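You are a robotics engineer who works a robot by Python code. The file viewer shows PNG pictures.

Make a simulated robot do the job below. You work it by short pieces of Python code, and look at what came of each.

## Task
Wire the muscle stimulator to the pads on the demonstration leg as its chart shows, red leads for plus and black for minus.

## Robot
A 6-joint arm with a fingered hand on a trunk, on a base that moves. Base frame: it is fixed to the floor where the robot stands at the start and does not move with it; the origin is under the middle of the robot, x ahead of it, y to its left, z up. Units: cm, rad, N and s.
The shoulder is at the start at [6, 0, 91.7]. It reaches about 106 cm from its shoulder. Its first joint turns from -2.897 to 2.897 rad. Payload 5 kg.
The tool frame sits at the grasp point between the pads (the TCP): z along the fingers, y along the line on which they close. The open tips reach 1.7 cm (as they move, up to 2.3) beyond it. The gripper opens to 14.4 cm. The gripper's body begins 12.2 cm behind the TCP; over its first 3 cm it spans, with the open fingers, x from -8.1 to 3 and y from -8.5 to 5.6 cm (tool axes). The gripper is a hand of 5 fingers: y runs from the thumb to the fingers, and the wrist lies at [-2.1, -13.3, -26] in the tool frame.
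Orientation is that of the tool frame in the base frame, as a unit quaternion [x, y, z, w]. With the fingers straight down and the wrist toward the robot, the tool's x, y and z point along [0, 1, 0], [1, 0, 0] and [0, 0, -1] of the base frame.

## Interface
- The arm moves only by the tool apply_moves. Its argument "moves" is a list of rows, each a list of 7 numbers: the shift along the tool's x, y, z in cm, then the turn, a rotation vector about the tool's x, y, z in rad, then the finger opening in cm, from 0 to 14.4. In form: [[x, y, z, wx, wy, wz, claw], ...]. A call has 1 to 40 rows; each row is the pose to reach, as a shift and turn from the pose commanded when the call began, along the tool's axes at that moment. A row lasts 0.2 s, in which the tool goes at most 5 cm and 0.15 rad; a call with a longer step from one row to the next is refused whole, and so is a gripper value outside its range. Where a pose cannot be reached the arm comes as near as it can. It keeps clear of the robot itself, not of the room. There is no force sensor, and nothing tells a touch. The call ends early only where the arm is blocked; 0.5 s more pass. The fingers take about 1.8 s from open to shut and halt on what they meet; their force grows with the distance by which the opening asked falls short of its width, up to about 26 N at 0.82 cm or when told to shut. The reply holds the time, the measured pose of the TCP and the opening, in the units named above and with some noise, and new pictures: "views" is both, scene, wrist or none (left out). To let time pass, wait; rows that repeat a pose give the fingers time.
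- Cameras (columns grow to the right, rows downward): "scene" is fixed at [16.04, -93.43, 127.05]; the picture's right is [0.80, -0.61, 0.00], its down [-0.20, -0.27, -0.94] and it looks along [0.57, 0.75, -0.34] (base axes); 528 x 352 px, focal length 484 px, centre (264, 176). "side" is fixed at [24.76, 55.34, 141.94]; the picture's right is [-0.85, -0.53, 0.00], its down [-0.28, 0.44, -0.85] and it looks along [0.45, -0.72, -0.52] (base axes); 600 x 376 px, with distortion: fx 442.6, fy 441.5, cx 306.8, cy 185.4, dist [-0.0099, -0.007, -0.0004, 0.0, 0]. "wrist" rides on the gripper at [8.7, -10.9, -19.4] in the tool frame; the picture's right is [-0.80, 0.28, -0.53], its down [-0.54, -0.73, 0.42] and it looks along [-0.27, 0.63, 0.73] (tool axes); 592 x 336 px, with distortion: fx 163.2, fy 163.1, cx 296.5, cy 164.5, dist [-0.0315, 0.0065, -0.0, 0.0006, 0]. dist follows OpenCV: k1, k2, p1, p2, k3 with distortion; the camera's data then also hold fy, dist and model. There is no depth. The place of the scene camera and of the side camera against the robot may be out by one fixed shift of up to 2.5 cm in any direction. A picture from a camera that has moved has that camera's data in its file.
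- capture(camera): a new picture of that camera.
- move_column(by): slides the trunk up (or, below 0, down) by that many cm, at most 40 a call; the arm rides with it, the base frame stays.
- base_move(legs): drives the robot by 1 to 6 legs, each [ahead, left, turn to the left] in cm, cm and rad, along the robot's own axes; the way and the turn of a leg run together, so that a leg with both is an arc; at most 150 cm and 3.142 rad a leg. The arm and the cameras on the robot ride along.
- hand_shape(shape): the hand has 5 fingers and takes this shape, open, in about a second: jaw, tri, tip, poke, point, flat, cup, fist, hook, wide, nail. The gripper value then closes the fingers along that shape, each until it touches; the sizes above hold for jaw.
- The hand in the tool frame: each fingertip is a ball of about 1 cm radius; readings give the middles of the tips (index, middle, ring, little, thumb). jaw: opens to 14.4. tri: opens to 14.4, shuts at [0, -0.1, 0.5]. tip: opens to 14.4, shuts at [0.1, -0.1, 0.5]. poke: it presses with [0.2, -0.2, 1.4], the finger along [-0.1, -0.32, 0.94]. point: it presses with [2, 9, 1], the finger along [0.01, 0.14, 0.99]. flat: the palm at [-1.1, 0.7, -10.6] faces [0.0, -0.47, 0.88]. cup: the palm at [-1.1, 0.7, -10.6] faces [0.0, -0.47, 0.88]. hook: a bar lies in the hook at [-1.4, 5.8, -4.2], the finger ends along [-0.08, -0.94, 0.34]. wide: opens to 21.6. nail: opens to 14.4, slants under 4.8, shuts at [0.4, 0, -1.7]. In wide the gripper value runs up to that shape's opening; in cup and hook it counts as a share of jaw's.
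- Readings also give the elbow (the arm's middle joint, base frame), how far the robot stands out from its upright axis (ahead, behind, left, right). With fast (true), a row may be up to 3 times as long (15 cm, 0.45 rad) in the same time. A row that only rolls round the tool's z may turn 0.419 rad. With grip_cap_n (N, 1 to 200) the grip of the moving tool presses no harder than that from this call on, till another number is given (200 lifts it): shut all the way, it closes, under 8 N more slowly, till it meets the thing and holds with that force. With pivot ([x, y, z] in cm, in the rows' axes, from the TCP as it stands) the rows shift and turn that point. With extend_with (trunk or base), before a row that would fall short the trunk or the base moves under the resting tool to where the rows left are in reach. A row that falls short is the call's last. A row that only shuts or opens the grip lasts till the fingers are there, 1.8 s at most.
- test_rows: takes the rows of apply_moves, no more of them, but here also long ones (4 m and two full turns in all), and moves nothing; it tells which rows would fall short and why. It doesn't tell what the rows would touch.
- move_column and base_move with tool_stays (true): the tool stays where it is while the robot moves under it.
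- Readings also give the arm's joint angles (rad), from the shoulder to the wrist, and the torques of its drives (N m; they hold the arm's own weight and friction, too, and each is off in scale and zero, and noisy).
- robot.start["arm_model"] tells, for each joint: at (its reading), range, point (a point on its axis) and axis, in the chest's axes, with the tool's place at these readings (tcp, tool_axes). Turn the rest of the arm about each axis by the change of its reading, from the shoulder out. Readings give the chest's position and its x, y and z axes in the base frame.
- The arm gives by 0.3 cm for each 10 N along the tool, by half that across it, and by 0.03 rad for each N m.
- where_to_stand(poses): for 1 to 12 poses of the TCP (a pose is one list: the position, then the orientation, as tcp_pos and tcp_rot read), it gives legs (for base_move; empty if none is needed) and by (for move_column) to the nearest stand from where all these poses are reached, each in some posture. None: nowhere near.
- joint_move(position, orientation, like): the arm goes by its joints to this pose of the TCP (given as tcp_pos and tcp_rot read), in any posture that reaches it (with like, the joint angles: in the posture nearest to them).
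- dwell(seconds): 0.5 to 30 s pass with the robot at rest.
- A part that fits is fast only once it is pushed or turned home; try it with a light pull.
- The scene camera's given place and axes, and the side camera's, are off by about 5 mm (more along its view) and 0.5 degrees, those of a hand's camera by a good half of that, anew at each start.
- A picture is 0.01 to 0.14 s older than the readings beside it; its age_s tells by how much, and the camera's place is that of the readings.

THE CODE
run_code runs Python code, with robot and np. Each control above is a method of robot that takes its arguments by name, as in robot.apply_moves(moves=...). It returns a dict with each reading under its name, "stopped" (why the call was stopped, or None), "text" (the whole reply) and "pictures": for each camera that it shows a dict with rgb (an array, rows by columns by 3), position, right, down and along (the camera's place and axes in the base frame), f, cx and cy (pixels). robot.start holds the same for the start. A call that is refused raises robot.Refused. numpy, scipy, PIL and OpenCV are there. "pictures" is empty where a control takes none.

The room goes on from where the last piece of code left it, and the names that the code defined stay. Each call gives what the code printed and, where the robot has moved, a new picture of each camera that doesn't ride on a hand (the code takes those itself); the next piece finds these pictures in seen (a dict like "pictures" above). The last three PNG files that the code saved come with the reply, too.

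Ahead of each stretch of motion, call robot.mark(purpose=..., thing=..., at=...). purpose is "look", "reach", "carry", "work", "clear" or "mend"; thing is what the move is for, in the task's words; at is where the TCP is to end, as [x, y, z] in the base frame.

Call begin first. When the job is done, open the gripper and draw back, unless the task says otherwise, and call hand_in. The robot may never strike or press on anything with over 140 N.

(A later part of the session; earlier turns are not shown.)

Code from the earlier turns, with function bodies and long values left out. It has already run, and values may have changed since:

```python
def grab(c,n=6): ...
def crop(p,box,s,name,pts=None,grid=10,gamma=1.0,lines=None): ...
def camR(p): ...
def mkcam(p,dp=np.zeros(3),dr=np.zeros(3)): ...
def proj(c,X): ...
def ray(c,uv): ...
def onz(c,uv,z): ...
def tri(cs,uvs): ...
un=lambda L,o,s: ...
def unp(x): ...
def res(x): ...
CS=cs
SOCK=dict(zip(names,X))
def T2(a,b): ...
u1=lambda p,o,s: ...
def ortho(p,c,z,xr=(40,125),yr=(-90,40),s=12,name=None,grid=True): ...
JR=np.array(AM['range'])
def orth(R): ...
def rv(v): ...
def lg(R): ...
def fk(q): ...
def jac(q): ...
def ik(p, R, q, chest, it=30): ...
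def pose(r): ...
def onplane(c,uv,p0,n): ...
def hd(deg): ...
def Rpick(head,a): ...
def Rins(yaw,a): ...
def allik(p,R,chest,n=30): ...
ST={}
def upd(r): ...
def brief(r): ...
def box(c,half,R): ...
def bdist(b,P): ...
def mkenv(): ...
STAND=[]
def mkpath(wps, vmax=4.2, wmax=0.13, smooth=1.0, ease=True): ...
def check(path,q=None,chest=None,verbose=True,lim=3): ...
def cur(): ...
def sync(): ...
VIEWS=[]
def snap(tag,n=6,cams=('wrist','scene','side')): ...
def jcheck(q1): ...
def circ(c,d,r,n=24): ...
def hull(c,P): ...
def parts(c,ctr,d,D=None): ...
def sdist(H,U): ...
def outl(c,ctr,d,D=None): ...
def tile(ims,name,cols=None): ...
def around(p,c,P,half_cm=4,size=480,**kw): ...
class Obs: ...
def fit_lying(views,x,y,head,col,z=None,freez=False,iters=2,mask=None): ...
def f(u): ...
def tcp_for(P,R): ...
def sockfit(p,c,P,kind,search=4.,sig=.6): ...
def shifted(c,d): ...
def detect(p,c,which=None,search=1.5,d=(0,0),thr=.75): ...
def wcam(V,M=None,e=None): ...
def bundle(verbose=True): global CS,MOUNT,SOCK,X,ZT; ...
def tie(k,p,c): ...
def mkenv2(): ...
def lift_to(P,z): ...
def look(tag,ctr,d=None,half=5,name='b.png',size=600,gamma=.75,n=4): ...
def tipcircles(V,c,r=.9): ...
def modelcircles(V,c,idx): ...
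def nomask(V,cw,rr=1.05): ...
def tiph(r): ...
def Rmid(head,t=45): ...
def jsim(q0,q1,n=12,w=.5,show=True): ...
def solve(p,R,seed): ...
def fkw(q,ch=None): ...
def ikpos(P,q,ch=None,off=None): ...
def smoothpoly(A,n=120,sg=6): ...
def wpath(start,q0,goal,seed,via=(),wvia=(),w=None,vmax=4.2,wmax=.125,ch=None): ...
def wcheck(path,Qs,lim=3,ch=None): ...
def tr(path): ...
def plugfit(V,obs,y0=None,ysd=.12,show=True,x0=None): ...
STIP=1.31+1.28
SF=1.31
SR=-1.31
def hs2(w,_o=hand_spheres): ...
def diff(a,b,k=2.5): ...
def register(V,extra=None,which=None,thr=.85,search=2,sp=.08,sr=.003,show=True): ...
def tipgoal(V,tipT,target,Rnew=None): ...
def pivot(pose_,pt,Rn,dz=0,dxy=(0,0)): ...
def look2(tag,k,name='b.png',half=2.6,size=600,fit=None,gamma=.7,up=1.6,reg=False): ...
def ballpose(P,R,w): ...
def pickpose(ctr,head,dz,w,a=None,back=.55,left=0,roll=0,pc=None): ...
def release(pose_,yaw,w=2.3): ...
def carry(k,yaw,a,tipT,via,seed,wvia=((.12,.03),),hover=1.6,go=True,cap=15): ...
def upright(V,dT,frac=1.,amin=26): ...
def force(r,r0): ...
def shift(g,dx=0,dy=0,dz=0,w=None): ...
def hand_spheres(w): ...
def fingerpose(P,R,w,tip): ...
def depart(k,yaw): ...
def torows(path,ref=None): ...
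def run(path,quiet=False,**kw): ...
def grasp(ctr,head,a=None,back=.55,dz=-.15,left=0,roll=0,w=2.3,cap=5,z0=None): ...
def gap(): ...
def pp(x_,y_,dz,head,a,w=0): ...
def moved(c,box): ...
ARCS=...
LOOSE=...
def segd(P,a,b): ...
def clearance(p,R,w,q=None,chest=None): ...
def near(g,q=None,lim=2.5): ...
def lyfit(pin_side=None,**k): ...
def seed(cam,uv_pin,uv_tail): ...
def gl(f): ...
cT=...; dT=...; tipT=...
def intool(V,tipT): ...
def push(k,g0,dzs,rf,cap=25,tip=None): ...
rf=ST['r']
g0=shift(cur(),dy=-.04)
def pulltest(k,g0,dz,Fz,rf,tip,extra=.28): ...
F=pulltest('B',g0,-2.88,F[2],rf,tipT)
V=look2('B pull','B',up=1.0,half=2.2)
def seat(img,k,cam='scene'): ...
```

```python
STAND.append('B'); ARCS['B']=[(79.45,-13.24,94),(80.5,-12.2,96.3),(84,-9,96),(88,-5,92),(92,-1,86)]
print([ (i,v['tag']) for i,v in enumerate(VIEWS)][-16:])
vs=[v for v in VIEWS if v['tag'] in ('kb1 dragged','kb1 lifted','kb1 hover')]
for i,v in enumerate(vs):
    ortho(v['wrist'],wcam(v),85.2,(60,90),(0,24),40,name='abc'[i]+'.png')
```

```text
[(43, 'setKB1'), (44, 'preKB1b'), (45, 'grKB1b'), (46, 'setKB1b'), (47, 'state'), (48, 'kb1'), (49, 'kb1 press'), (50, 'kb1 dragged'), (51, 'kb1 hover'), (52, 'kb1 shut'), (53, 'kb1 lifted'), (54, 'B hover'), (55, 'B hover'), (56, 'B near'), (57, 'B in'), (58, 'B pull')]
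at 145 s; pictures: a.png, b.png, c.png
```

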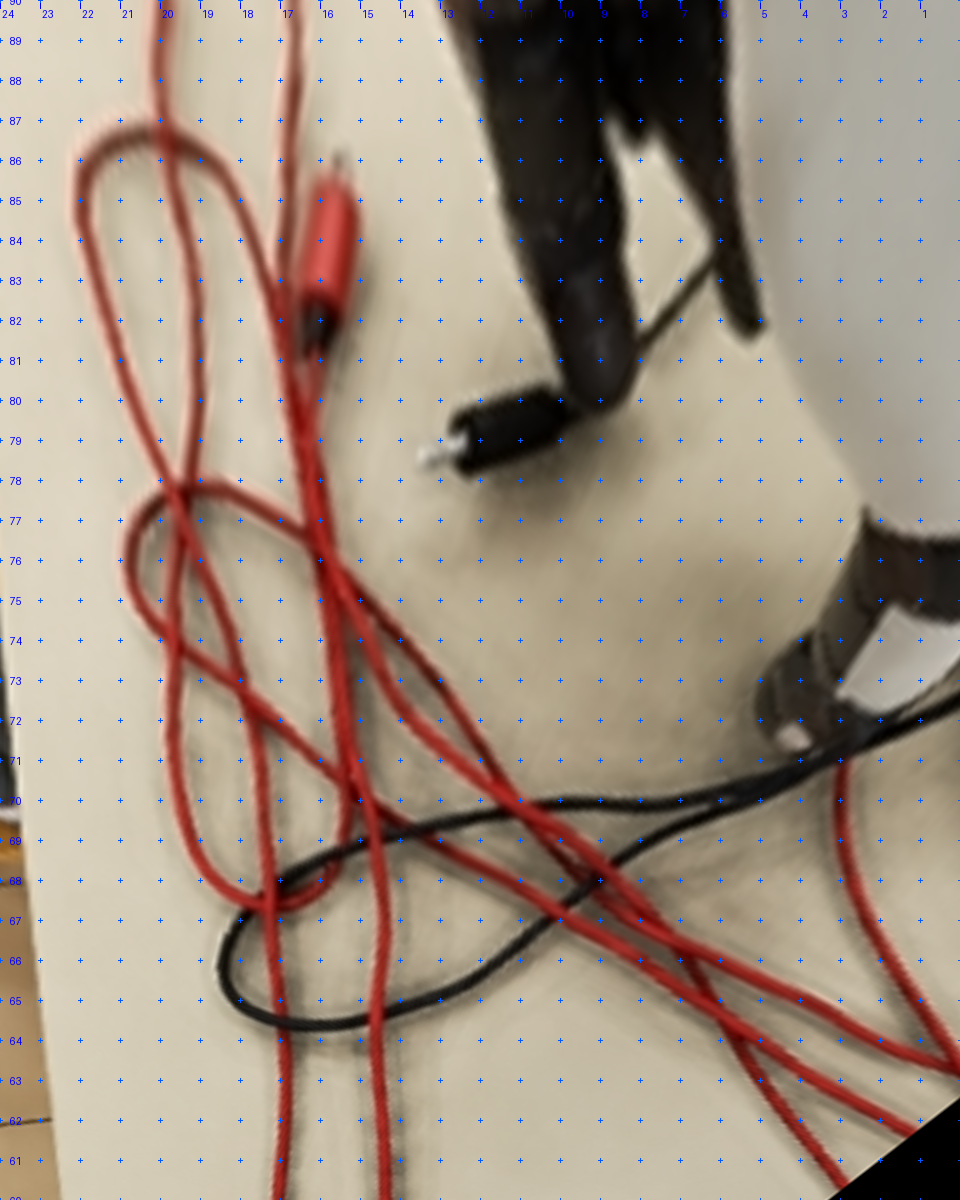

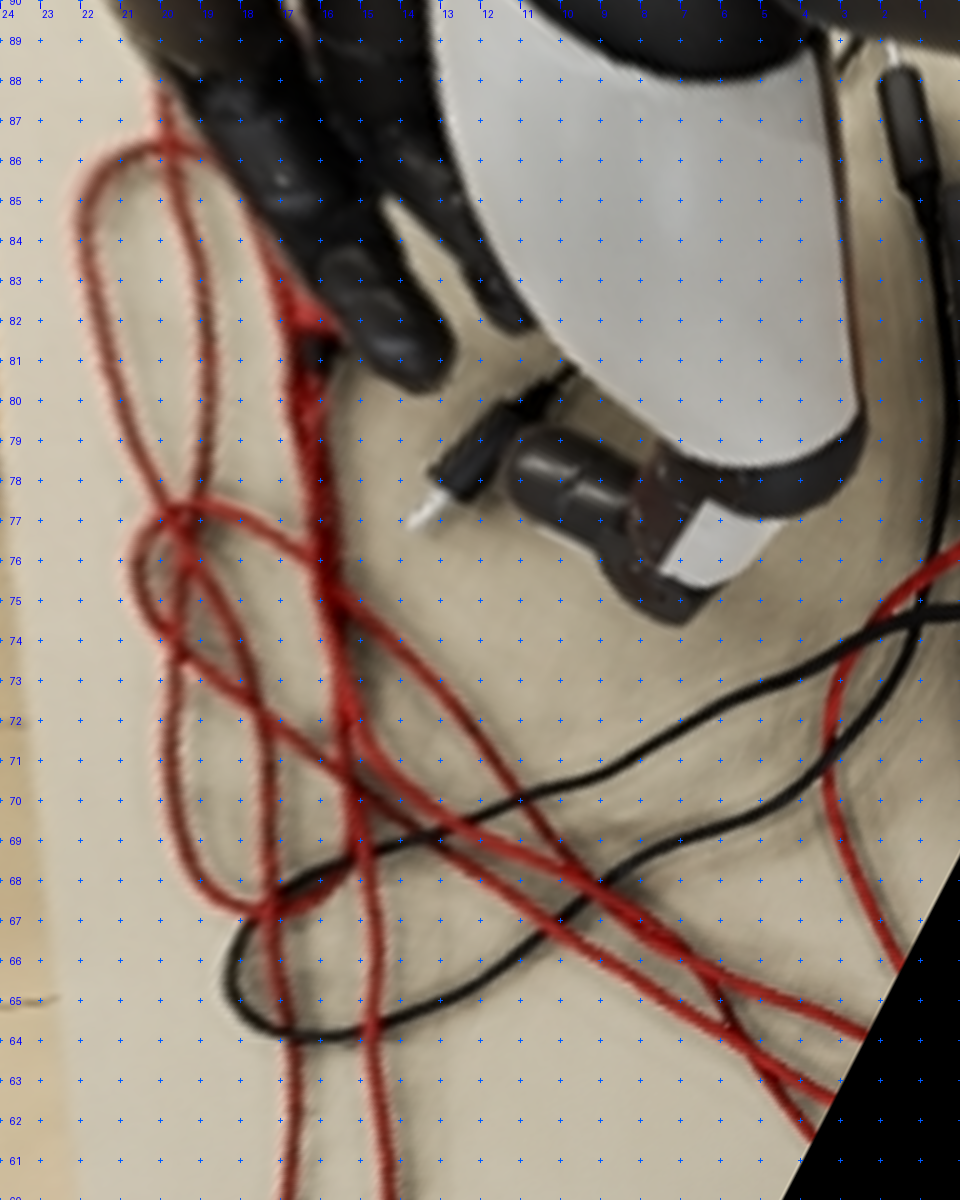

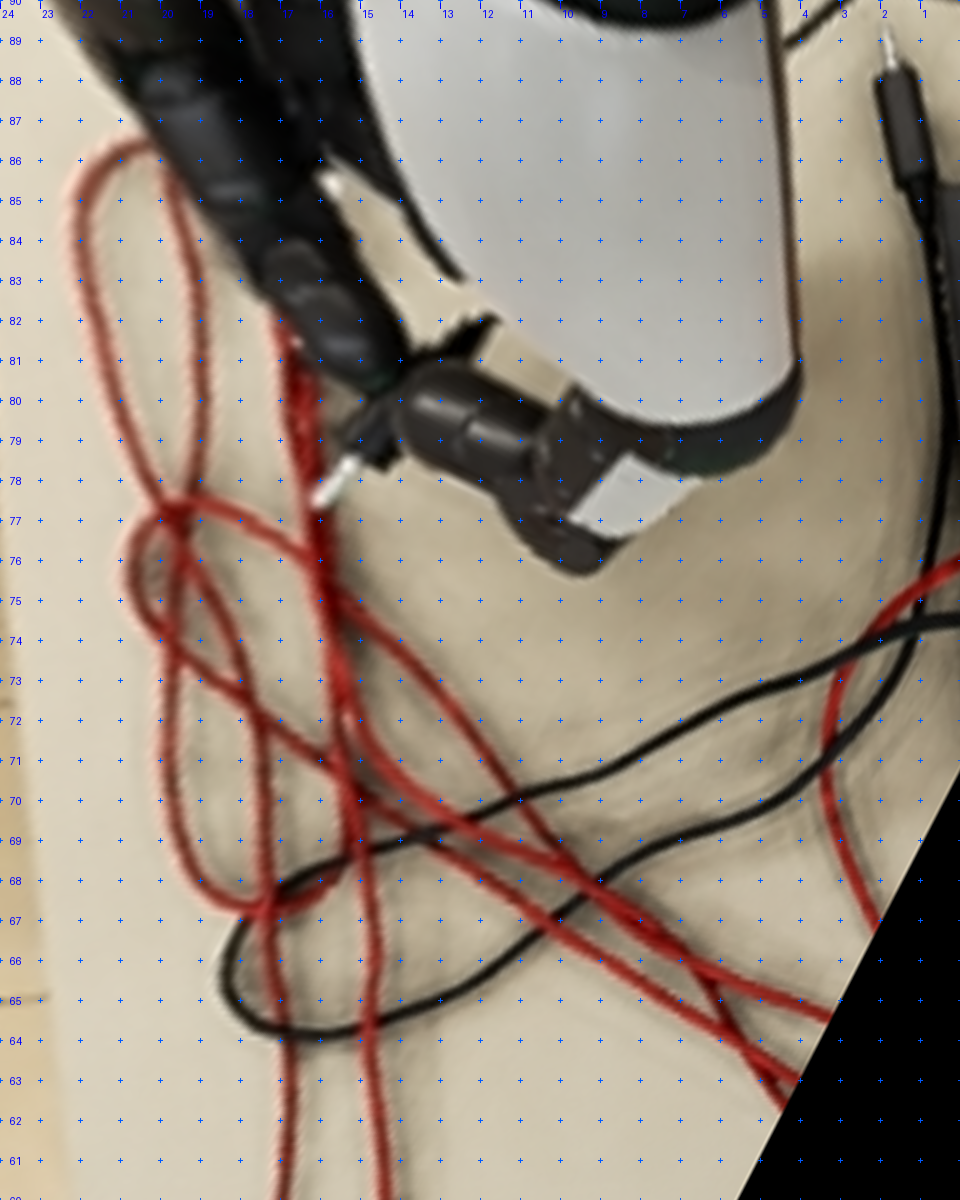

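```python
for nm,c,h in [('RA1',(99.5,20.3),2),('RA2',(99.5,17.6),10),('RB1',(54.1,17),180),('RB2',(54.4,14.6),178),('RD1',(59.6,-7),235),('RD2',(57.2,-6),235),('RC1',(83.3,15.4),-12),('KB2',(104.3,6.2),110)]:
    g=pickpose([c[0],c[1],0],h,-.15,2.3,a=33)
    print(nm,[s.round(2).tolist() for s in allik(g[0],g[1],ST['chest'],40)],near(g,None,2.5))
tp=np.array([2.8,-.2,.5])
for k in 'GCHDJ':
  for yaw in (25,35,45):
    Ri=Rins(yaw,30); p=SOCK[k]+[0,0,1.6]-Ri@tp
    print(k,yaw,[s.round(2).tolist() for s in allik(p,Ri,ST['chest'],16)],near((p-[0,0,3.1],Ri,2.3),None,2.5))
print(JR)
```

```text
RA1 [[-0.44, 1.06, 0.0, 0.93, -1.3, 1.35, 2.2], [-0.44, 1.06, 0.0, 0.92, 2.6, -1.35, -0.18]] {'RA1': (0.6, 6), 'RA2': (-0.8, 0)}
RA2 [[-0.39, 0.94, 0.0, 1.15, 2.43, -1.1, -0.28], [-0.39, 0.94, 0.0, 1.15, -1.3, 1.1, 2.27]] {'RA1': (-0.7, 6), 'RA2': (0.6, 6)}
RB1 [[-0.03, 0.54, 0.0, 1.87, -1.98, -1.61, 1.91], [-0.03, 0.53, 0.0, 1.87, 0.2, 1.61, -2.19]] {}
RB2 [[0.02, 0.53, 0.0, 1.88, -1.99, -1.62, 1.9], [0.03, 0.53, 0.0, 1.88, 0.18, 1.62, -2.21]] {}
RD1 [[0.06, 0.75, 0.0, 1.49, -0.8, 2.15, -3.12], [0.06, 0.75, 0.0, 1.49, -2.45, -2.15, 1.51]] {'stim': (-0.2, 8), 'leg': (2.0, 11), 'plugF': (1.9, 24), 'arcA': (1.2, 24), 'arcF': (-2.1, 24)}
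RD2 [[0.04, 0.69, 0.0, 1.6, -2.48, -2.08, 1.48], [0.04, 0.69, 0.0, 1.6, -0.75, 2.08, -3.07]] {'stim': (1.2, 8), 'arcA': (2.1, 25), 'arcF': (0.1, 24)}
RC1 [[-0.52, 0.72, 0.0, 1.55, -1.32, 1.4, 2.6], [-0.52, 0.72, 0.0, 1.55, 2.62, -1.4, 0.26]] {'RC1': (0.6, 6)}
KB2 [] {'chart': (-5.7, 26), 'blocks': (-0.1, 19), 'peg': (0.1, 21), 'blue': (-1.0, 2), 'KB2': (0.6, 6)}
G 25 [[0.7, 0.56, 0.0, 1.69, 0.5, 1.84, 2.17], [0.7, 0.56, 0.0, 1.69, -1.48, -1.84, 0.19]] {'leg': (0.7, 0)}
G 35 [[0.68, 0.67, 0.0, 1.52, 0.3, 2.04, 2.06], [0.68, 0.67, 0.0, 1.52, -1.47, -2.04, 0.29]] {'leg': (0.7, 0)}
G 45 [[0.66, 0.77, 0.0, 1.34, -1.42, -2.27, 0.41], [0.66, 0.77, 0.0, 1.34, 0.08, 2.27, 1.91]] {'leg': (0.7, 0)}
C 25 [[0.8, 0.94, 0.0, 1.04, -1.36, -2.14, 0.54], [0.8, 0.94, 0.0, 1.04, 0.29, 2.14, 2.2]] {'leg': (0.7, 0)}
C 35 [[0.78, 1.12, 0.0, 0.72, -1.16, -2.5, 0.83], [0.78, 1.12, 0.0, 0.72, 0.01, 2.5, 2.0]] {'leg': (0.7, 0)}
C 45 [] {'leg': (0.7, 0)}
H 25 [[0.85, 0.87, 0.0, 1.16, 0.25, 2.16, 2.12], [0.85, 0.87, 0.0, 1.16, -1.38, -2.16, 0.49]] {'leg': (0.7, 0)}
H 35 [[0.83, 1.02, 0.0, 0.9, -1.22, -2.48, 0.72], [0.83, 1.02, 0.0, 0.9, -0.02, 2.48, 1.92]] {'leg': (0.7, 0)}
H 45 [] {'leg': (0.7, 0)}
D 25 [[0.85, 1.14, 0.0, 0.68, -1.22, -2.34, 0.79], [0.85, 1.14, 0.0, 0.68, 0.18, 2.34, 2.2]] {'leg': (0.7, 0), 'toe': (1.7, 8)}
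D 35 [] {'leg': (0.7, 0), 'toe': (1.7, 8)}
D 45 [] {'leg': (0.7, 0), 'toe': (1.8, 8)}
J 25 [[0.89, 1.04, 0.0, 0.85, 0.15, 2.33, 2.11], [0.89, 1.05, 0.0, 0.85, -1.27, -2.34, 0.7]] {'leg': (0.7, 0), 'toe': (2.4, 8)}
J 35 [] {'leg': (0.7, 0), 'toe': (1.9, 8)}
J 45 [] {'leg': (0.7, 0), 'toe': (1.7, 8)}
[[-2.862  2.862]
 [-1.466  2.059]
 [ 0.     0.   ]
 [ 0.035  2.566]
 [-2.862  2.862]
 [-2.862  2.862]
 [-3.002  3.002]]
at 145 s; pictures: none, as the robot has not moved
```

```python
def plan_leave(k,yaw,goal,seed_,via,wvia,w=None):
    rel=[ST['neutral']]+release(ST['neutral'],yaw)
    q0,e=ik(rel[-1][0],rel[-1][1],ST['q'],ST['chest'],40)
    path,Qs=wpath(rel[-1],q0,goal,np.array(seed_),via=via,wvia=wvia,w=w); wcheck(path,Qs,3.5)
    return rel,path
goal=pickpose([99.8,20.3,0],2,2.5,1.8,a=33,back=4.3)
rel,path=plan_leave('B',41,goal,[-0.44,1.0,0,1.0,-1.3,1.35,2.2],via=[(.14,(76.5,-14.5,100)),(.42,(75,-3,107)),(.7,(84,15,102)),(.9,(93.5,20,93))],wvia=((.12,.02),(.85,.96)))
print(len(path)); tr(rel+path)
```

```text
rows 33 margin [2.2  1.14 0.38 1.46 0.68 0.73] q6 [-2.19  1.32] qend [-0.46  0.92  0.    1.13 -1.31  1.32  2.27]
  near: {'table': (2.64, 0, 32), 'plugB': (2.16, 6, 0), 'arcB': (2.41, 6, 0), 'RC1': (3.01, 14, 32), 'RA1': (2.98, 0, 32), 'RA2': (2.56, 0, 32)}
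33
every row is in reach
at 145 s; pictures: scene, side
```

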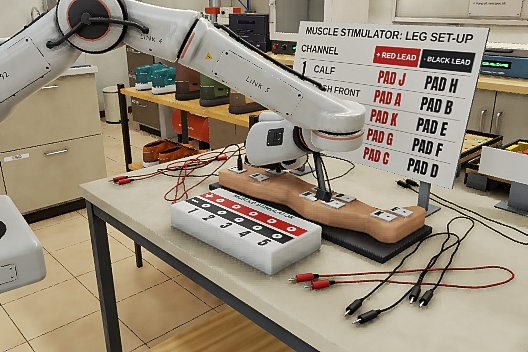

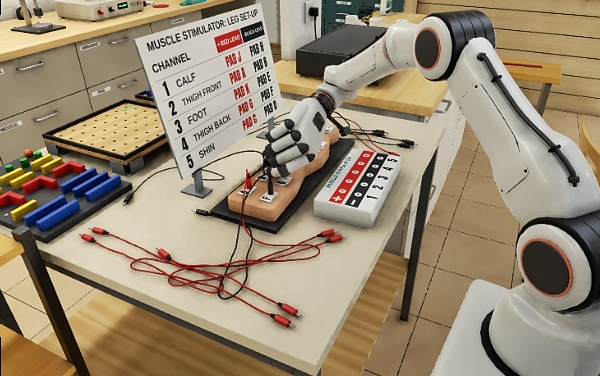

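```python
robot.mark(purpose='clear',thing='black plug in pad B',at=rel[-1][0].tolist())
r=run(rel,quiet=True); print('gap',gap())
robot.mark(purpose='reach',thing='red plug',at=goal[0].tolist())
r=run(path,grip_cap_n=12)
V=look('RA hover',np.array([99.8,19,85.5]),None,half=7)
cw=wcam(V)
for nm,c,h in [('RA1',(99.8,20.3),2),('RA2',(99.8,17.6),10)]:
    print(nm,fit_lying([(V['wrist'],cw)],c[0],c[1],h,'r',iters=3,mask=nomask(V,cw)),fit_lying([(V['side'],CS['side'])],c[0],c[1],h,'r',iters=3))
ortho(V['wrist'],cw,85.4,(88,110),(8,30),40,name='a.png')
```

```text
gap 4.470000000000001
t 155.0 tcp [96.24, 20.15, 87.17] err [ 0.14  0.04 -0.02] open 1.92 q [-0.46, 0.92, 0.0, 1.12, -1.31, 1.32, 2.26] tau2 -38.9 tips [0.37, 2.13, -1.51] [0.29, -2.13, -1.64]
RA1 (array([99.612, 20.418, 85.509]), np.float64(2.9990259730142084), np.float64(0.13310913875225733)) (array([101.034,  21.205,  85.509]), np.float64(32.81551725135778), np.float64(0.4992071781489572))
RA2 (array([99.709, 17.726, 85.509]), np.float64(11.673680590706164), np.float64(0.18406349881890235)) (array([99.526, 17.13 , 85.509]), np.float64(20.07869760108262), np.float64(0.4878582485039746))
at 155 s; pictures: scene, side, b.png, a.png
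```

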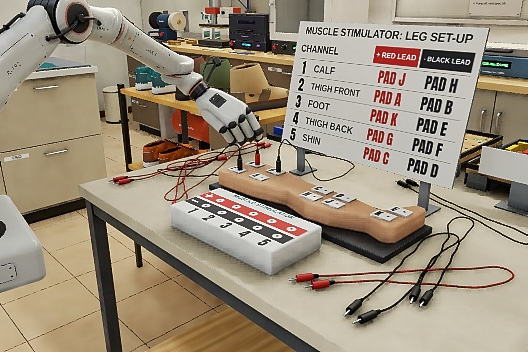

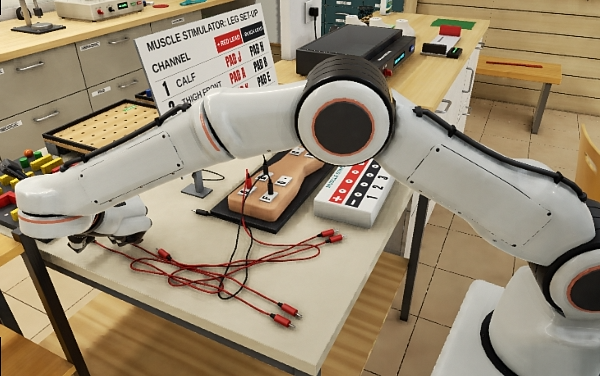

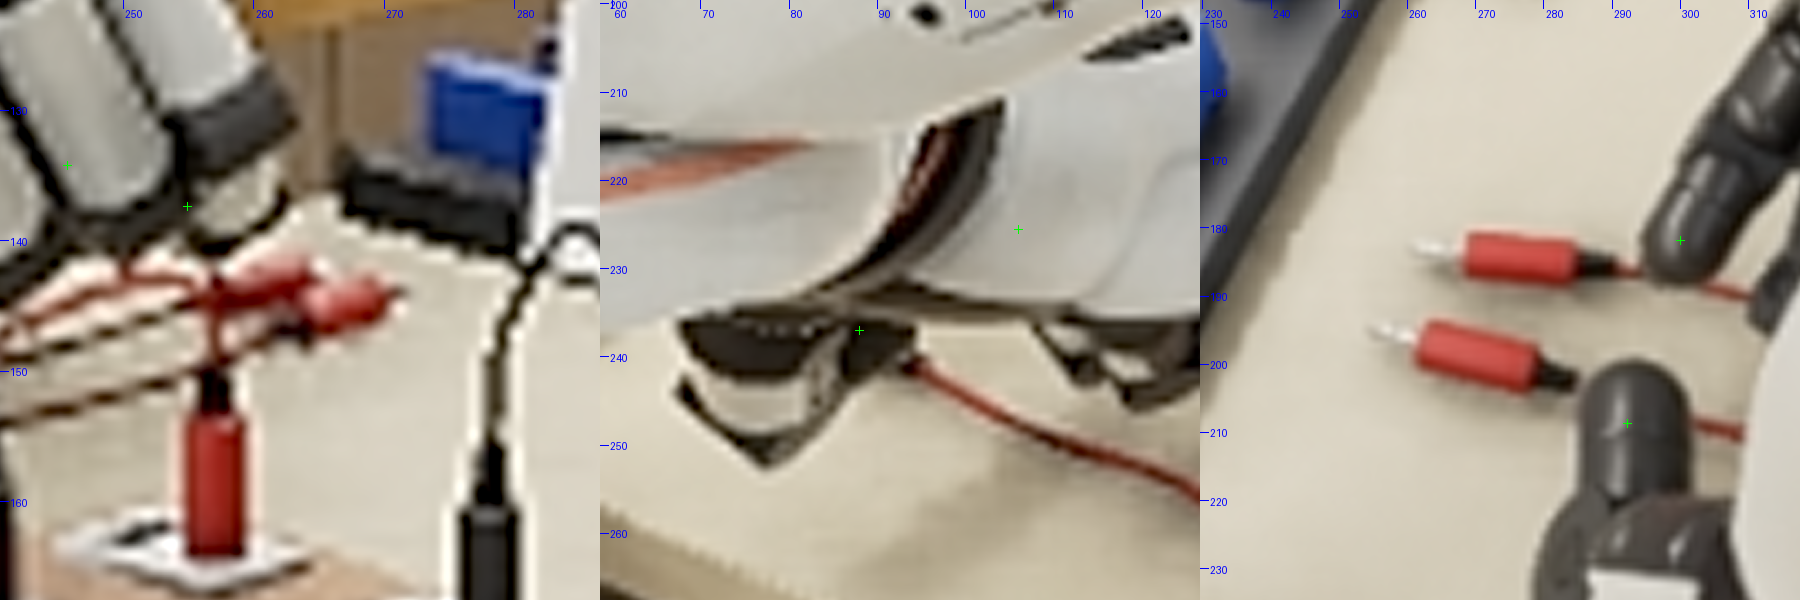

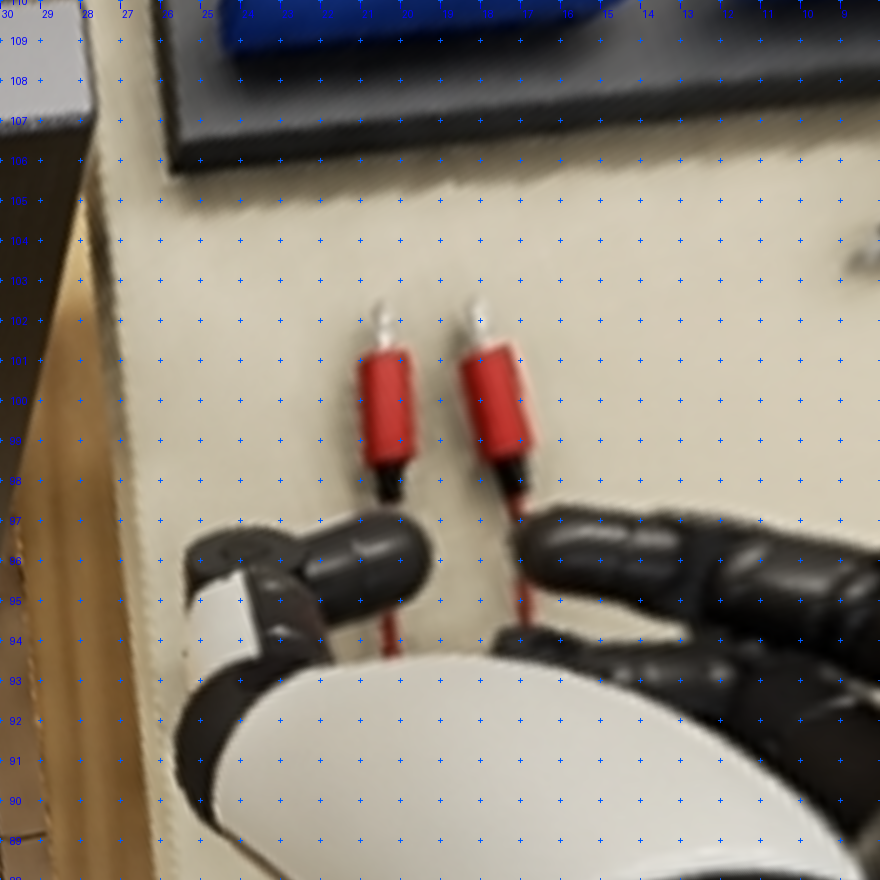

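```python
def slidein(ctr,head,a=33,w=1.8,back=.55,b0=4.0,left=0.,dzs=.08,dz=-.15):
    rf=ST['r']; off=ST['p']-ST['cp']; off[2]=0; off*=.5
    P=lambda b,z:shift(pickpose(ctr,head,z,w,a=a,back=b,left=left),-off[0],-off[1])
    z0=ST['cp'][2]-P(b0,0)[0][2]
    rows=[P(b0+.1,z) for z in (3.2,1.5) if z<z0-.4]+[P(b0,.6),P(b0-.3,dzs+.08)]+[P(b,dzs) for b in np.linspace(b0-1.1,back+.4,3)]+[P(back+.08,dzs-.08),P(back,dz)]
    r=run(rows,quiet=True); print('in',tiph(r),'F',force(r,rf).round(1),r['fingertips'][0],r['fingertips'][4]); ST['rf']=rf
    return rows[-1]
def shut(g,cap=5):
    r=run([(g[0],g[1],0)],quiet=True,grip_cap_n=cap); ft=np.array(r['fingertips']); print('shut',tiph(r),'F',force(r,ST['rf']).round(1),'gap %.2f'%gap(),ft[0],ft[4],r['opening'])
    return shift(g,w=0)
ctr=np.array([99.61,20.42,85.5]); head=3
robot.mark(purpose='reach',thing='red plug',at=pickpose(ctr,head,-.15,1.8,a=33)[0].tolist())
g=slidein(ctr,head)
V=snap('RA in',4); cw=wcam(V)
tile([around(V['wrist'],cw,ctr,6,800,lines=outl(cw,ctr,hd(head)),gamma=.75),around(V['scene'],CS['scene'],ctr,6,800,gamma=.75)],'b.png')
```

```text
in [86.344 86.4  ] F [-1.2 -0.2  1.8] [0.4, 1.96, -1.56] [0.33, -2.07, -1.71]
at 157 s; pictures: scene, side, b.png
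```

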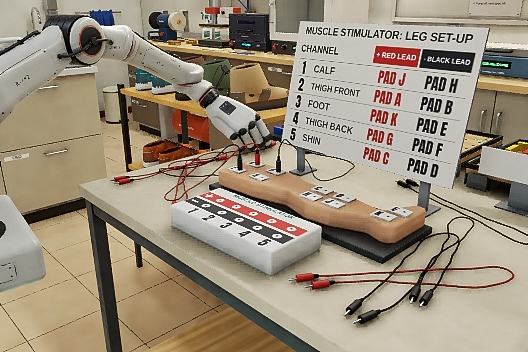

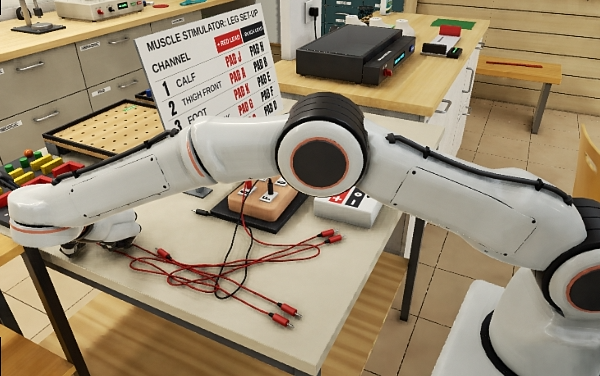

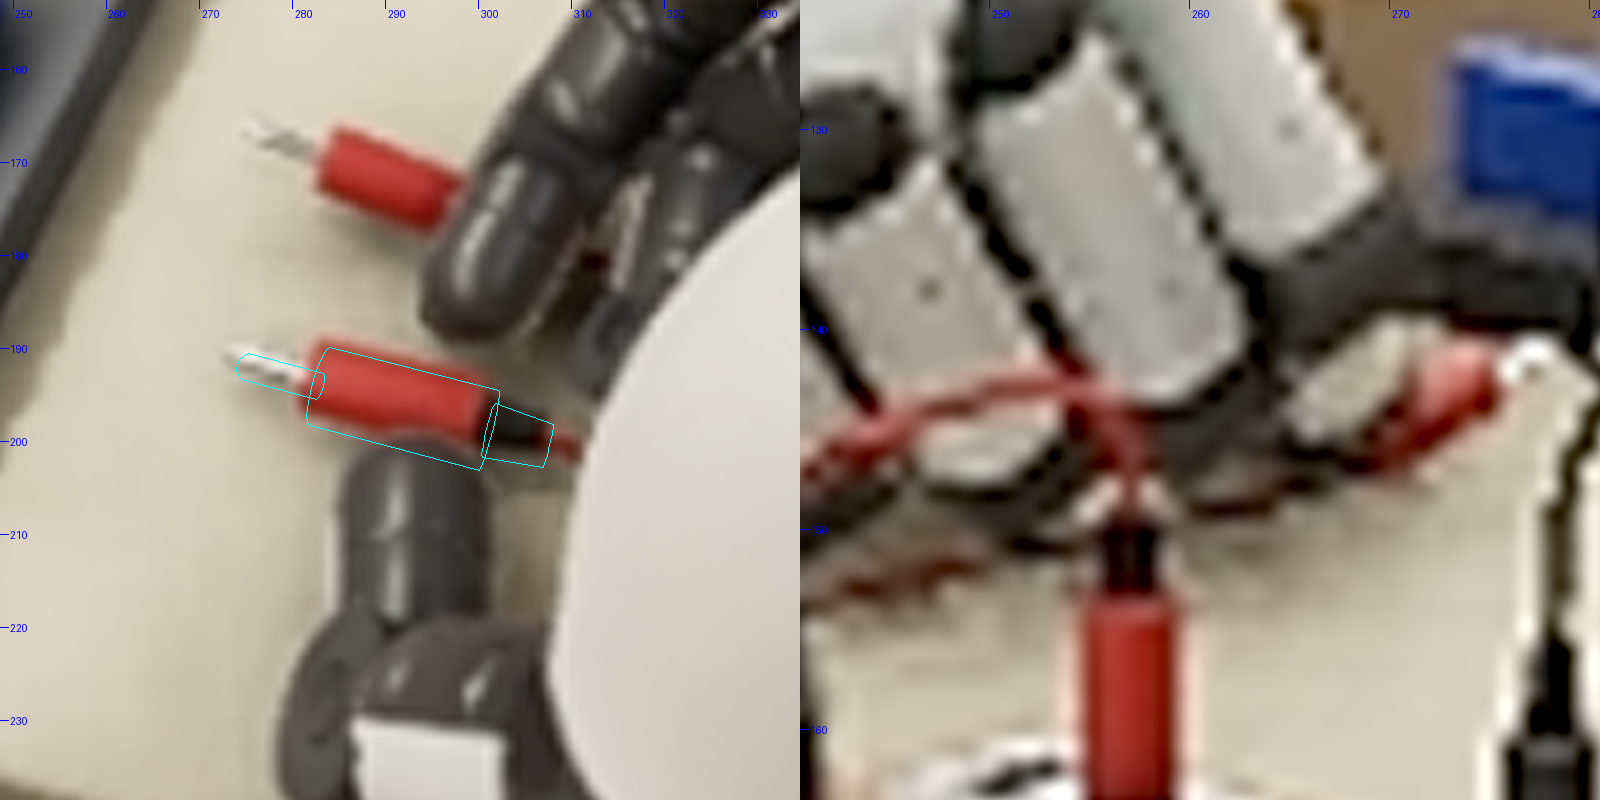

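```python
g=shift(g,dz=-.15,dx=.08)
r=run([g],quiet=True)
G=shut(g)
if 2.45<gap()<3.0:
    robot.mark(purpose='carry',thing='red plug to pad G',at=(SOCK['G']+[0,0,4]).tolist())
    r=run([shift(G,dz=z) for z in (.7,1.5,2.3,3.2,4.2)],grip_cap_n=8); print(gap())
V=look('RA1 lifted',ctr+[0,0,4.0],hd(head),half=5)
```

```text
shut [86.181 86.113] F [-0.9 -0.9  2.3] gap 2.67 [ 0.55  1.24 -1.61] [ 0.25 -1.43 -1.75] 0.56
t 160.9 tcp [99.72, 20.42, 88.74] err [0.05 0.08 0.15] open 0.32 q [-0.44, 1.01, 0.0, 0.91, -1.3, 1.38, 2.13] tau2 -40.5 tips [0.46, 1.17, -1.5] [0.32, -1.44, -1.74]
2.61
at 161 s; pictures: scene, side, b.png
```

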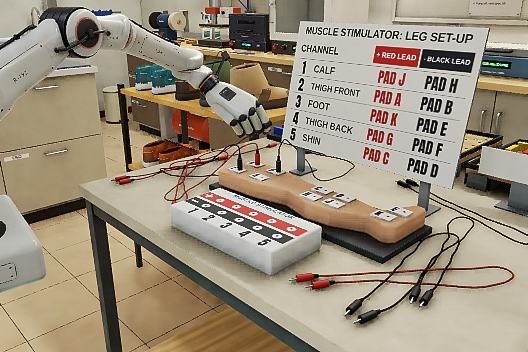

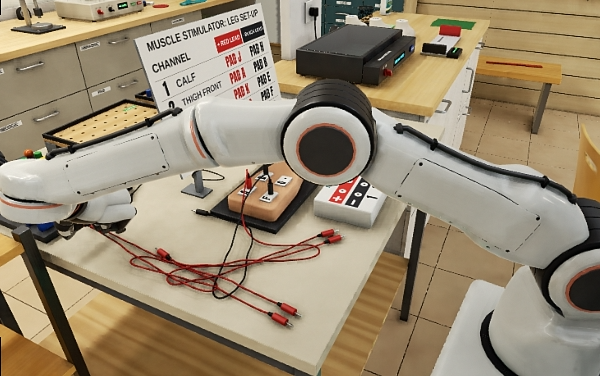

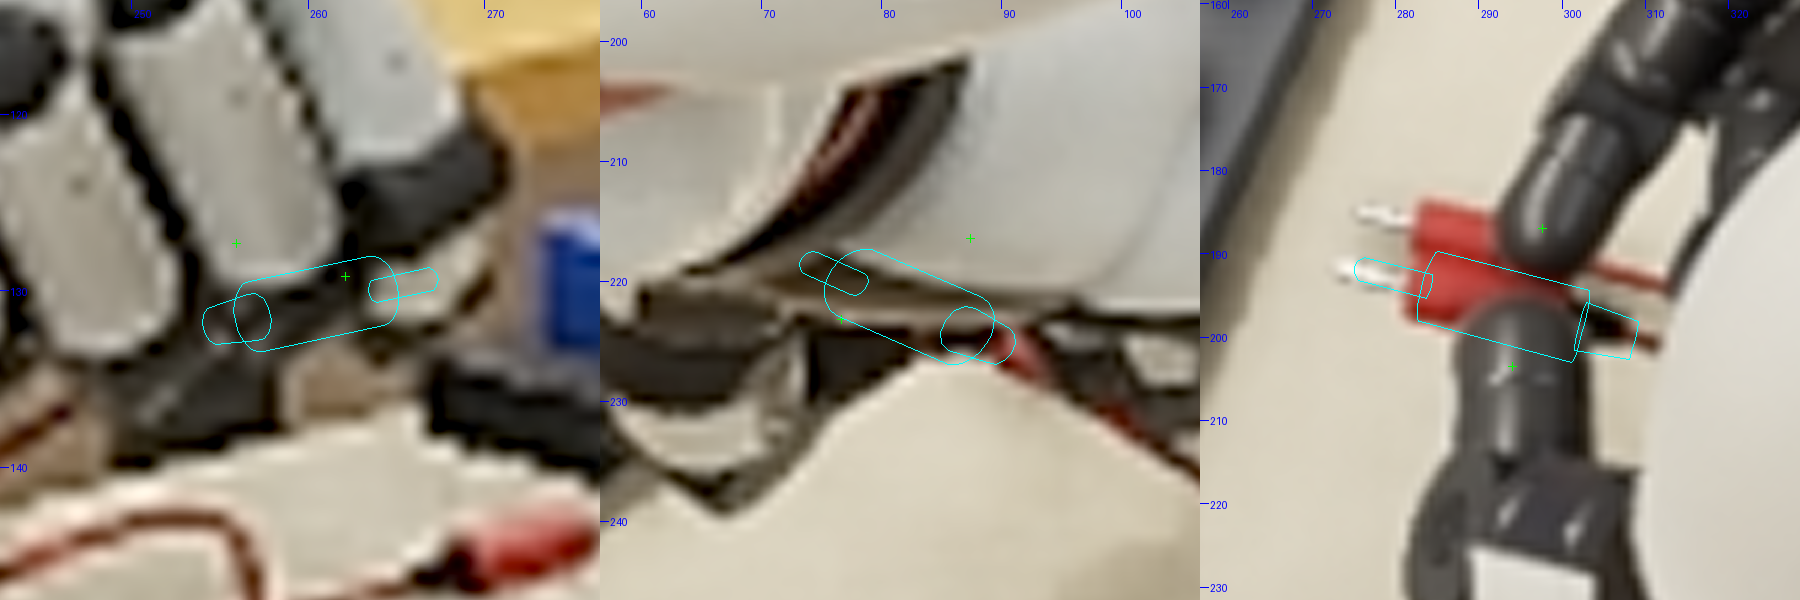

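```python
LOOSE.pop('RA1'); LOOSE['RA2']=([100.8,17.4,85.5],3)
cT,dT,tipT=plugfit(V,[('wrist',STIP,(273.0,191.8),.5),('wrist',SF,(282,193.8),.7),('wrist',SR,(301,198),1.)],x0=np.array([.65,-.15,-.9,.55,0]))
tipT=np.array([2.85,-.15,.5]); cT=tipT-STIP*np.array([np.cos(.55),0,np.sin(.55)]); dT=np.array([np.cos(.55),0,np.sin(.55)])
via=[(.15,(97,19.5,95)),(.45,(82,10,102)),(.7,(71,-3,103)),(.9,(72.5,-13,98.5))]
carry('G',40,31,tipT,via=via,seed=np.array([0.67,0.72,0,1.43,0.2,2.15,2.0]),wvia=((.12,.02),(.8,.93)),go=False)
```

```text
centre [ 0.637 -0.147 -0.807] a 30.8 side -3.6 tip tool [ 2.857 -0.31   0.518] res [-0.1 -0.4  0.2 -0.   0.  -0.  -0.3 -0. ] 
  world tip [102.381  20.871  89.855] dir [0.993 0.114 0.035]
rows 24 margin [2.19 1.1  0.93 1.58 0.71 0.86] q6 [1.37 2.15] qend [0.67 0.72 0.   1.42 0.18 2.15 2.01]
  near: {'leg': (3.83, 0, 23), 'plugB': (3.74, 6, 23), 'arcF': (3.94, 0, 20)}
every row is in reach
at 161 s; pictures: scene, side
```

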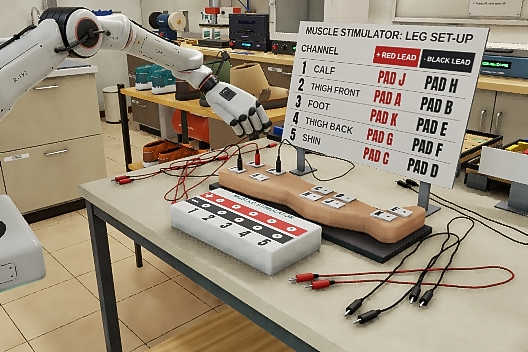

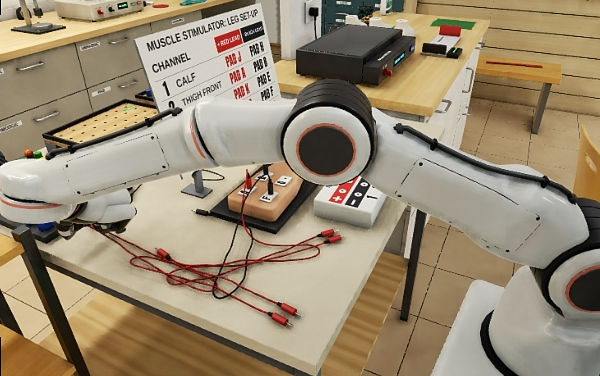

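```python
r=carry('G',40,31,tipT,via=via,seed=np.array([0.67,0.72,0,1.43,0.2,2.15,2.0]),wvia=((.12,.02),(.8,.93)))
print(gap())
V=look2('G hover','G',fit=(cT,dT),up=1.9,half=3,reg=True)
```

```text
rows 24 margin [2.19 1.1  0.93 1.58 0.71 0.86] q6 [1.37 2.15] qend [0.67 0.72 0.   1.42 0.18 2.15 2.01]
  near: {'leg': (3.83, 0, 23), 'plugB': (3.74, 6, 23), 'arcF': (3.94, 0, 20)}
every row is in reach
t 166.9 tcp [75.18, -13.06, 94.73] err [-0.01 -0.04 -0.01] open 0.4 q [0.67, 0.71, 0.0, 1.43, 0.2, 2.13, 2.01] tau2 -33.3 tips [0.52, 1.07, -1.61] [0.33, -1.39, -1.82]
2.46
e [-0.04   0.148 -0.079 -0.003  0.002  0.002] {'R1': [-0.0, -0.2], 'R2': [-0.1, -0.0], 'R3': [0.1, 0.1], 'B1': [0.1, -0.1], 'G': [-0.2, -0.0]}
tip - socket by last fit [-0.047  0.098  1.517]
at 167 s; pictures: scene, side, b.png
```

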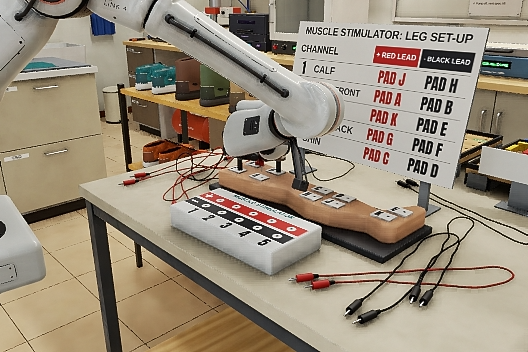

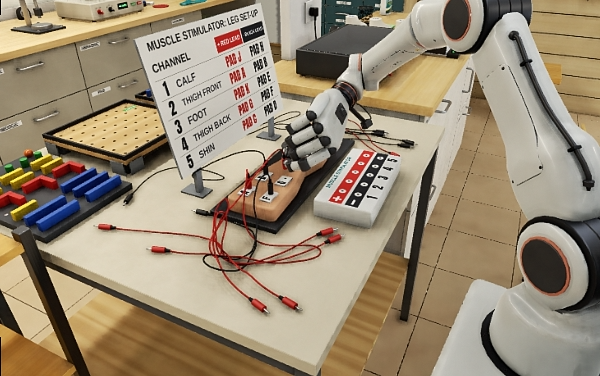

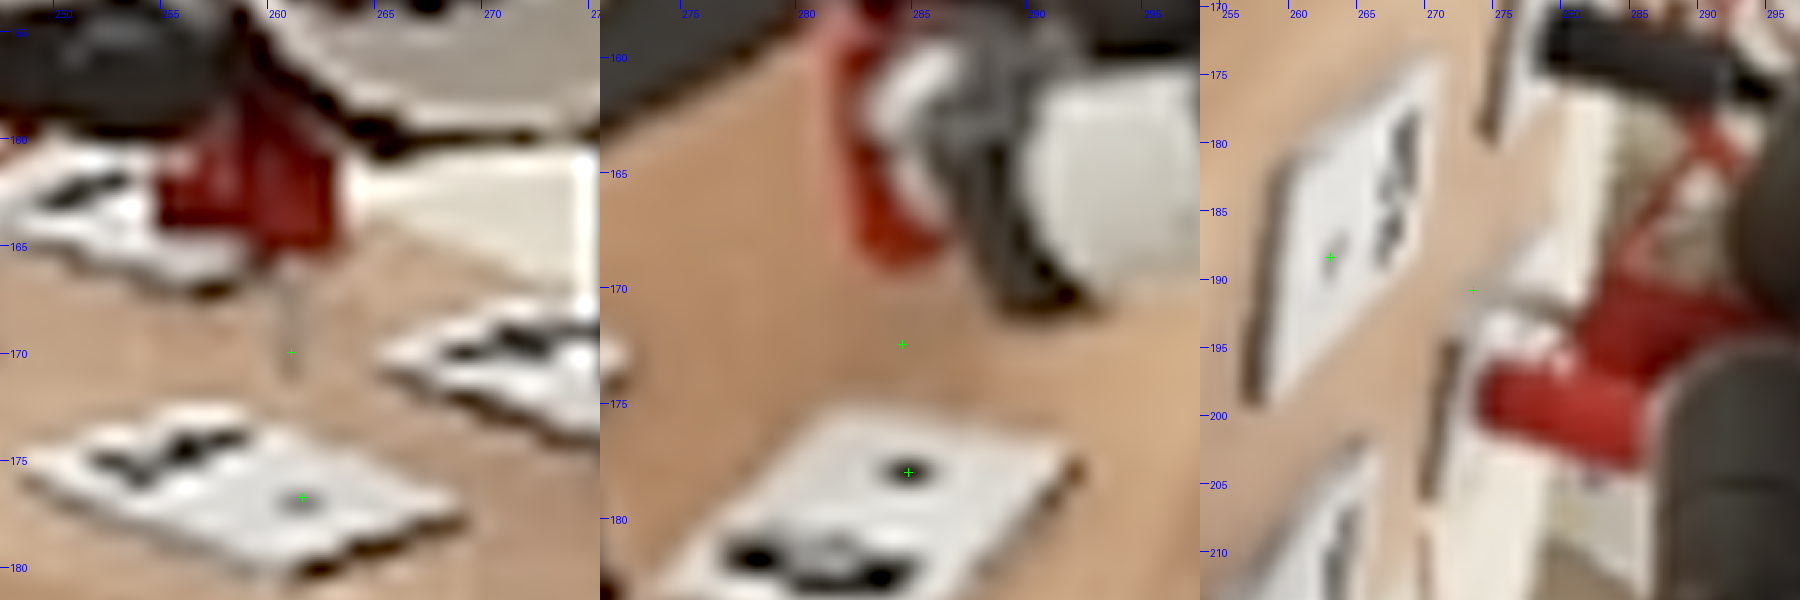

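```python
cT,dT,tipT=plugfit(V,[('wrist',STIP,(272.5,190.6),.9),('wrist',SF,(281.5,192.9),.6),('scene',STIP,(261.1,171.3),.4),('scene',SF,(261.0,165.2),.4),('side',STIP,(285.2,172.6),1.2),('side',SF,(284.5,168.1),.5),('side',0,(283.6,163.5),1.2)])
Rn=upright(V,dT)
g=tipgoal(V,tipT,SOCK['G']+[0,0,.35],Rn)
print(near(shift(g,dz=-1.7,w=2.3),ST['q']))
r=run(mkpath([cur(),g],vmax=.8))
V=look2('G near','G',fit=(cT,dT),up=1.0,half=2.2,reg=True)
```

```text
centre [ 0.713 -0.123 -0.61 ] a 23.8 side -1.5 tip tool [ 3.082 -0.189  0.434] res [ 0.3 -0.2 -0.2 -0.6 -0.7  0.1  0.1 -0.8  0.3 -0.2  0.2  0.3  0.2  0.1  0.1 -0.3] 
  world tip [ 74.339 -13.849  91.787] dir [-0.077 -0.104 -0.992]
hand lean 26.0, roll 1.8
{'stim': (1.7, 27), 'leg': (1.2, 6)}
t 168.0 tcp [75.26, -13.2, 93.92] err [0.05 0.01 0.09] open 0.4 q [0.69, 0.77, 0.0, 1.42, 0.21, 2.2, 1.9] tau2 -34.5 tips [0.52, 1.07, -1.61] [0.33, -1.39, -1.82]
e [-0.085  0.038 -0.106 -0.002 -0.001  0.003] {'R1': [-0.1, -0.2], 'R2': [-0.1, -0.1], 'R3': [0.1, 0.1], 'B1': [0.0, -0.0]}
tip - socket by last fit [ 0.028 -0.048  0.409]
at 168 s; pictures: scene, side, b.png
```

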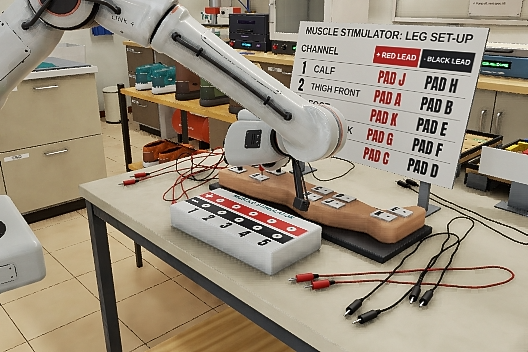

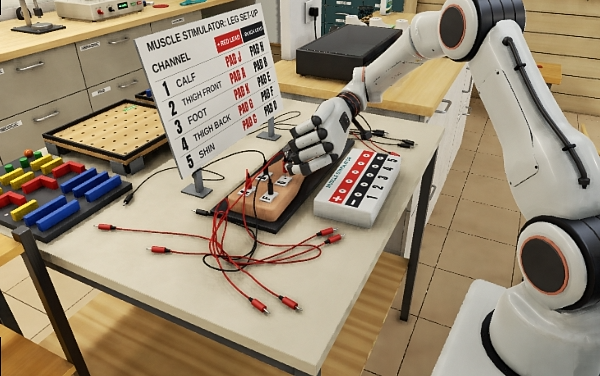

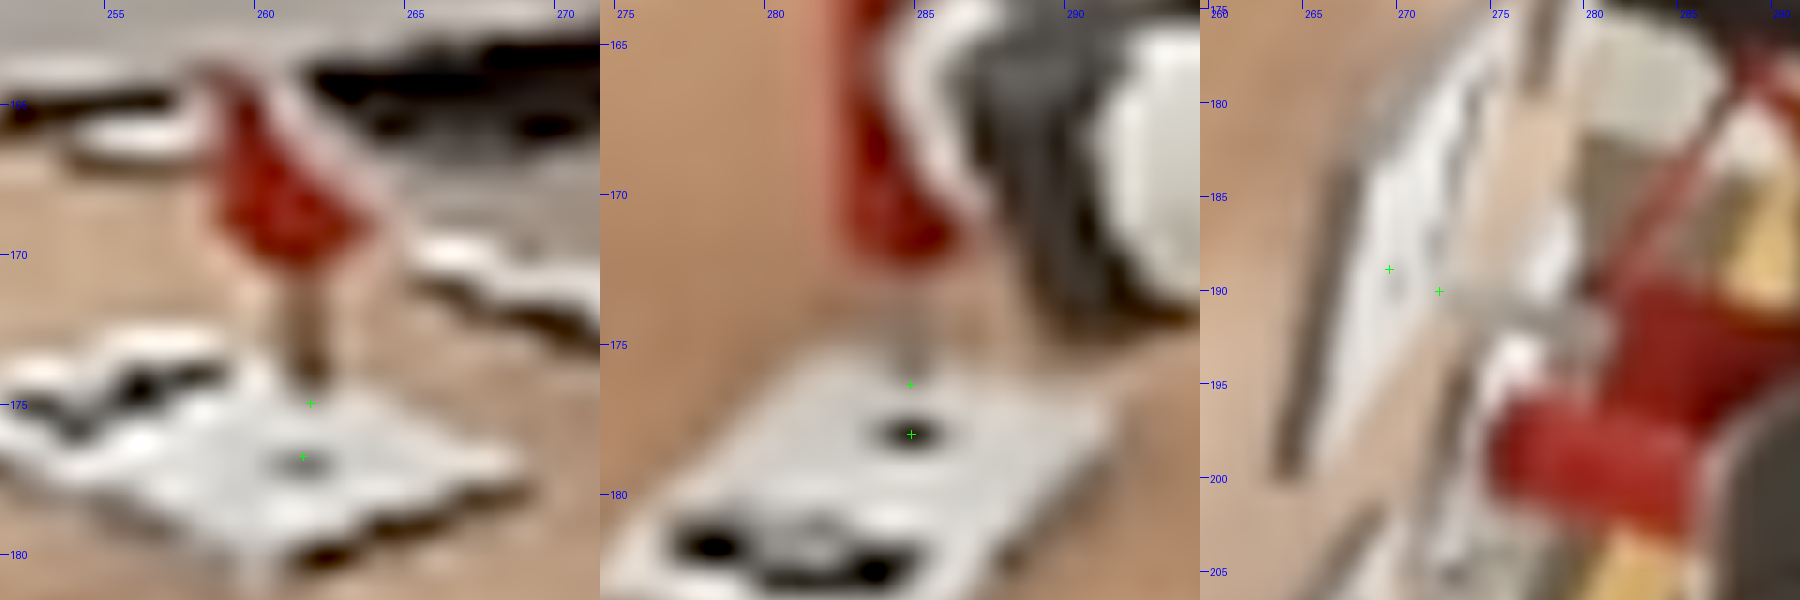

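```python
def steepen(g,deg,pt):
    return pivot(g,pt,g[1]@rv([0,-np.radians(deg),0]))
def lean(R): return np.degrees(np.arcsin(-R[2,2]))
rf=ST['r']; g0=shift(cur(),dx=-.03,dy=.03)
gs=steepen(g0,2.5,cT)
if lean(gs[1])<lean(g0[1]): 
    def steepen(g,deg,pt): return pivot(g,pt,g[1]@rv([0,np.radians(deg),0]))
    gs=steepen(g0,2.5,cT)
print(lean(g0[1]),lean(gs[1]))
robot.mark(purpose='work',thing='red plug into pad G',at=shift(g0,dz=-1.7)[0].tolist())
F=push('G',g0,(-.3,-.6,-.95),rf,tip=tipT)
if F[2]<7:
    F=push('G',gs,(-1.4,-1.9,-2.35,-2.8),rf,tip=tipT)
V=look2('G in','G',up=1.0,half=2.2)
```

```text
25.998722933011884 28.497225219359734
dz -0.95 F [ 0.5 -0.5  1.9] tip-sock [ 0.07  0.06 -0.44] tiph-sock [2.8  3.08] gap 2.50
dz -2.80 F [ 0.3 -0.5 18.7] tip-sock [-0.08 -0.06 -1.66] tiph-sock [1.61 1.98] gap 2.48
at 170 s; pictures: scene, side, b.png
```

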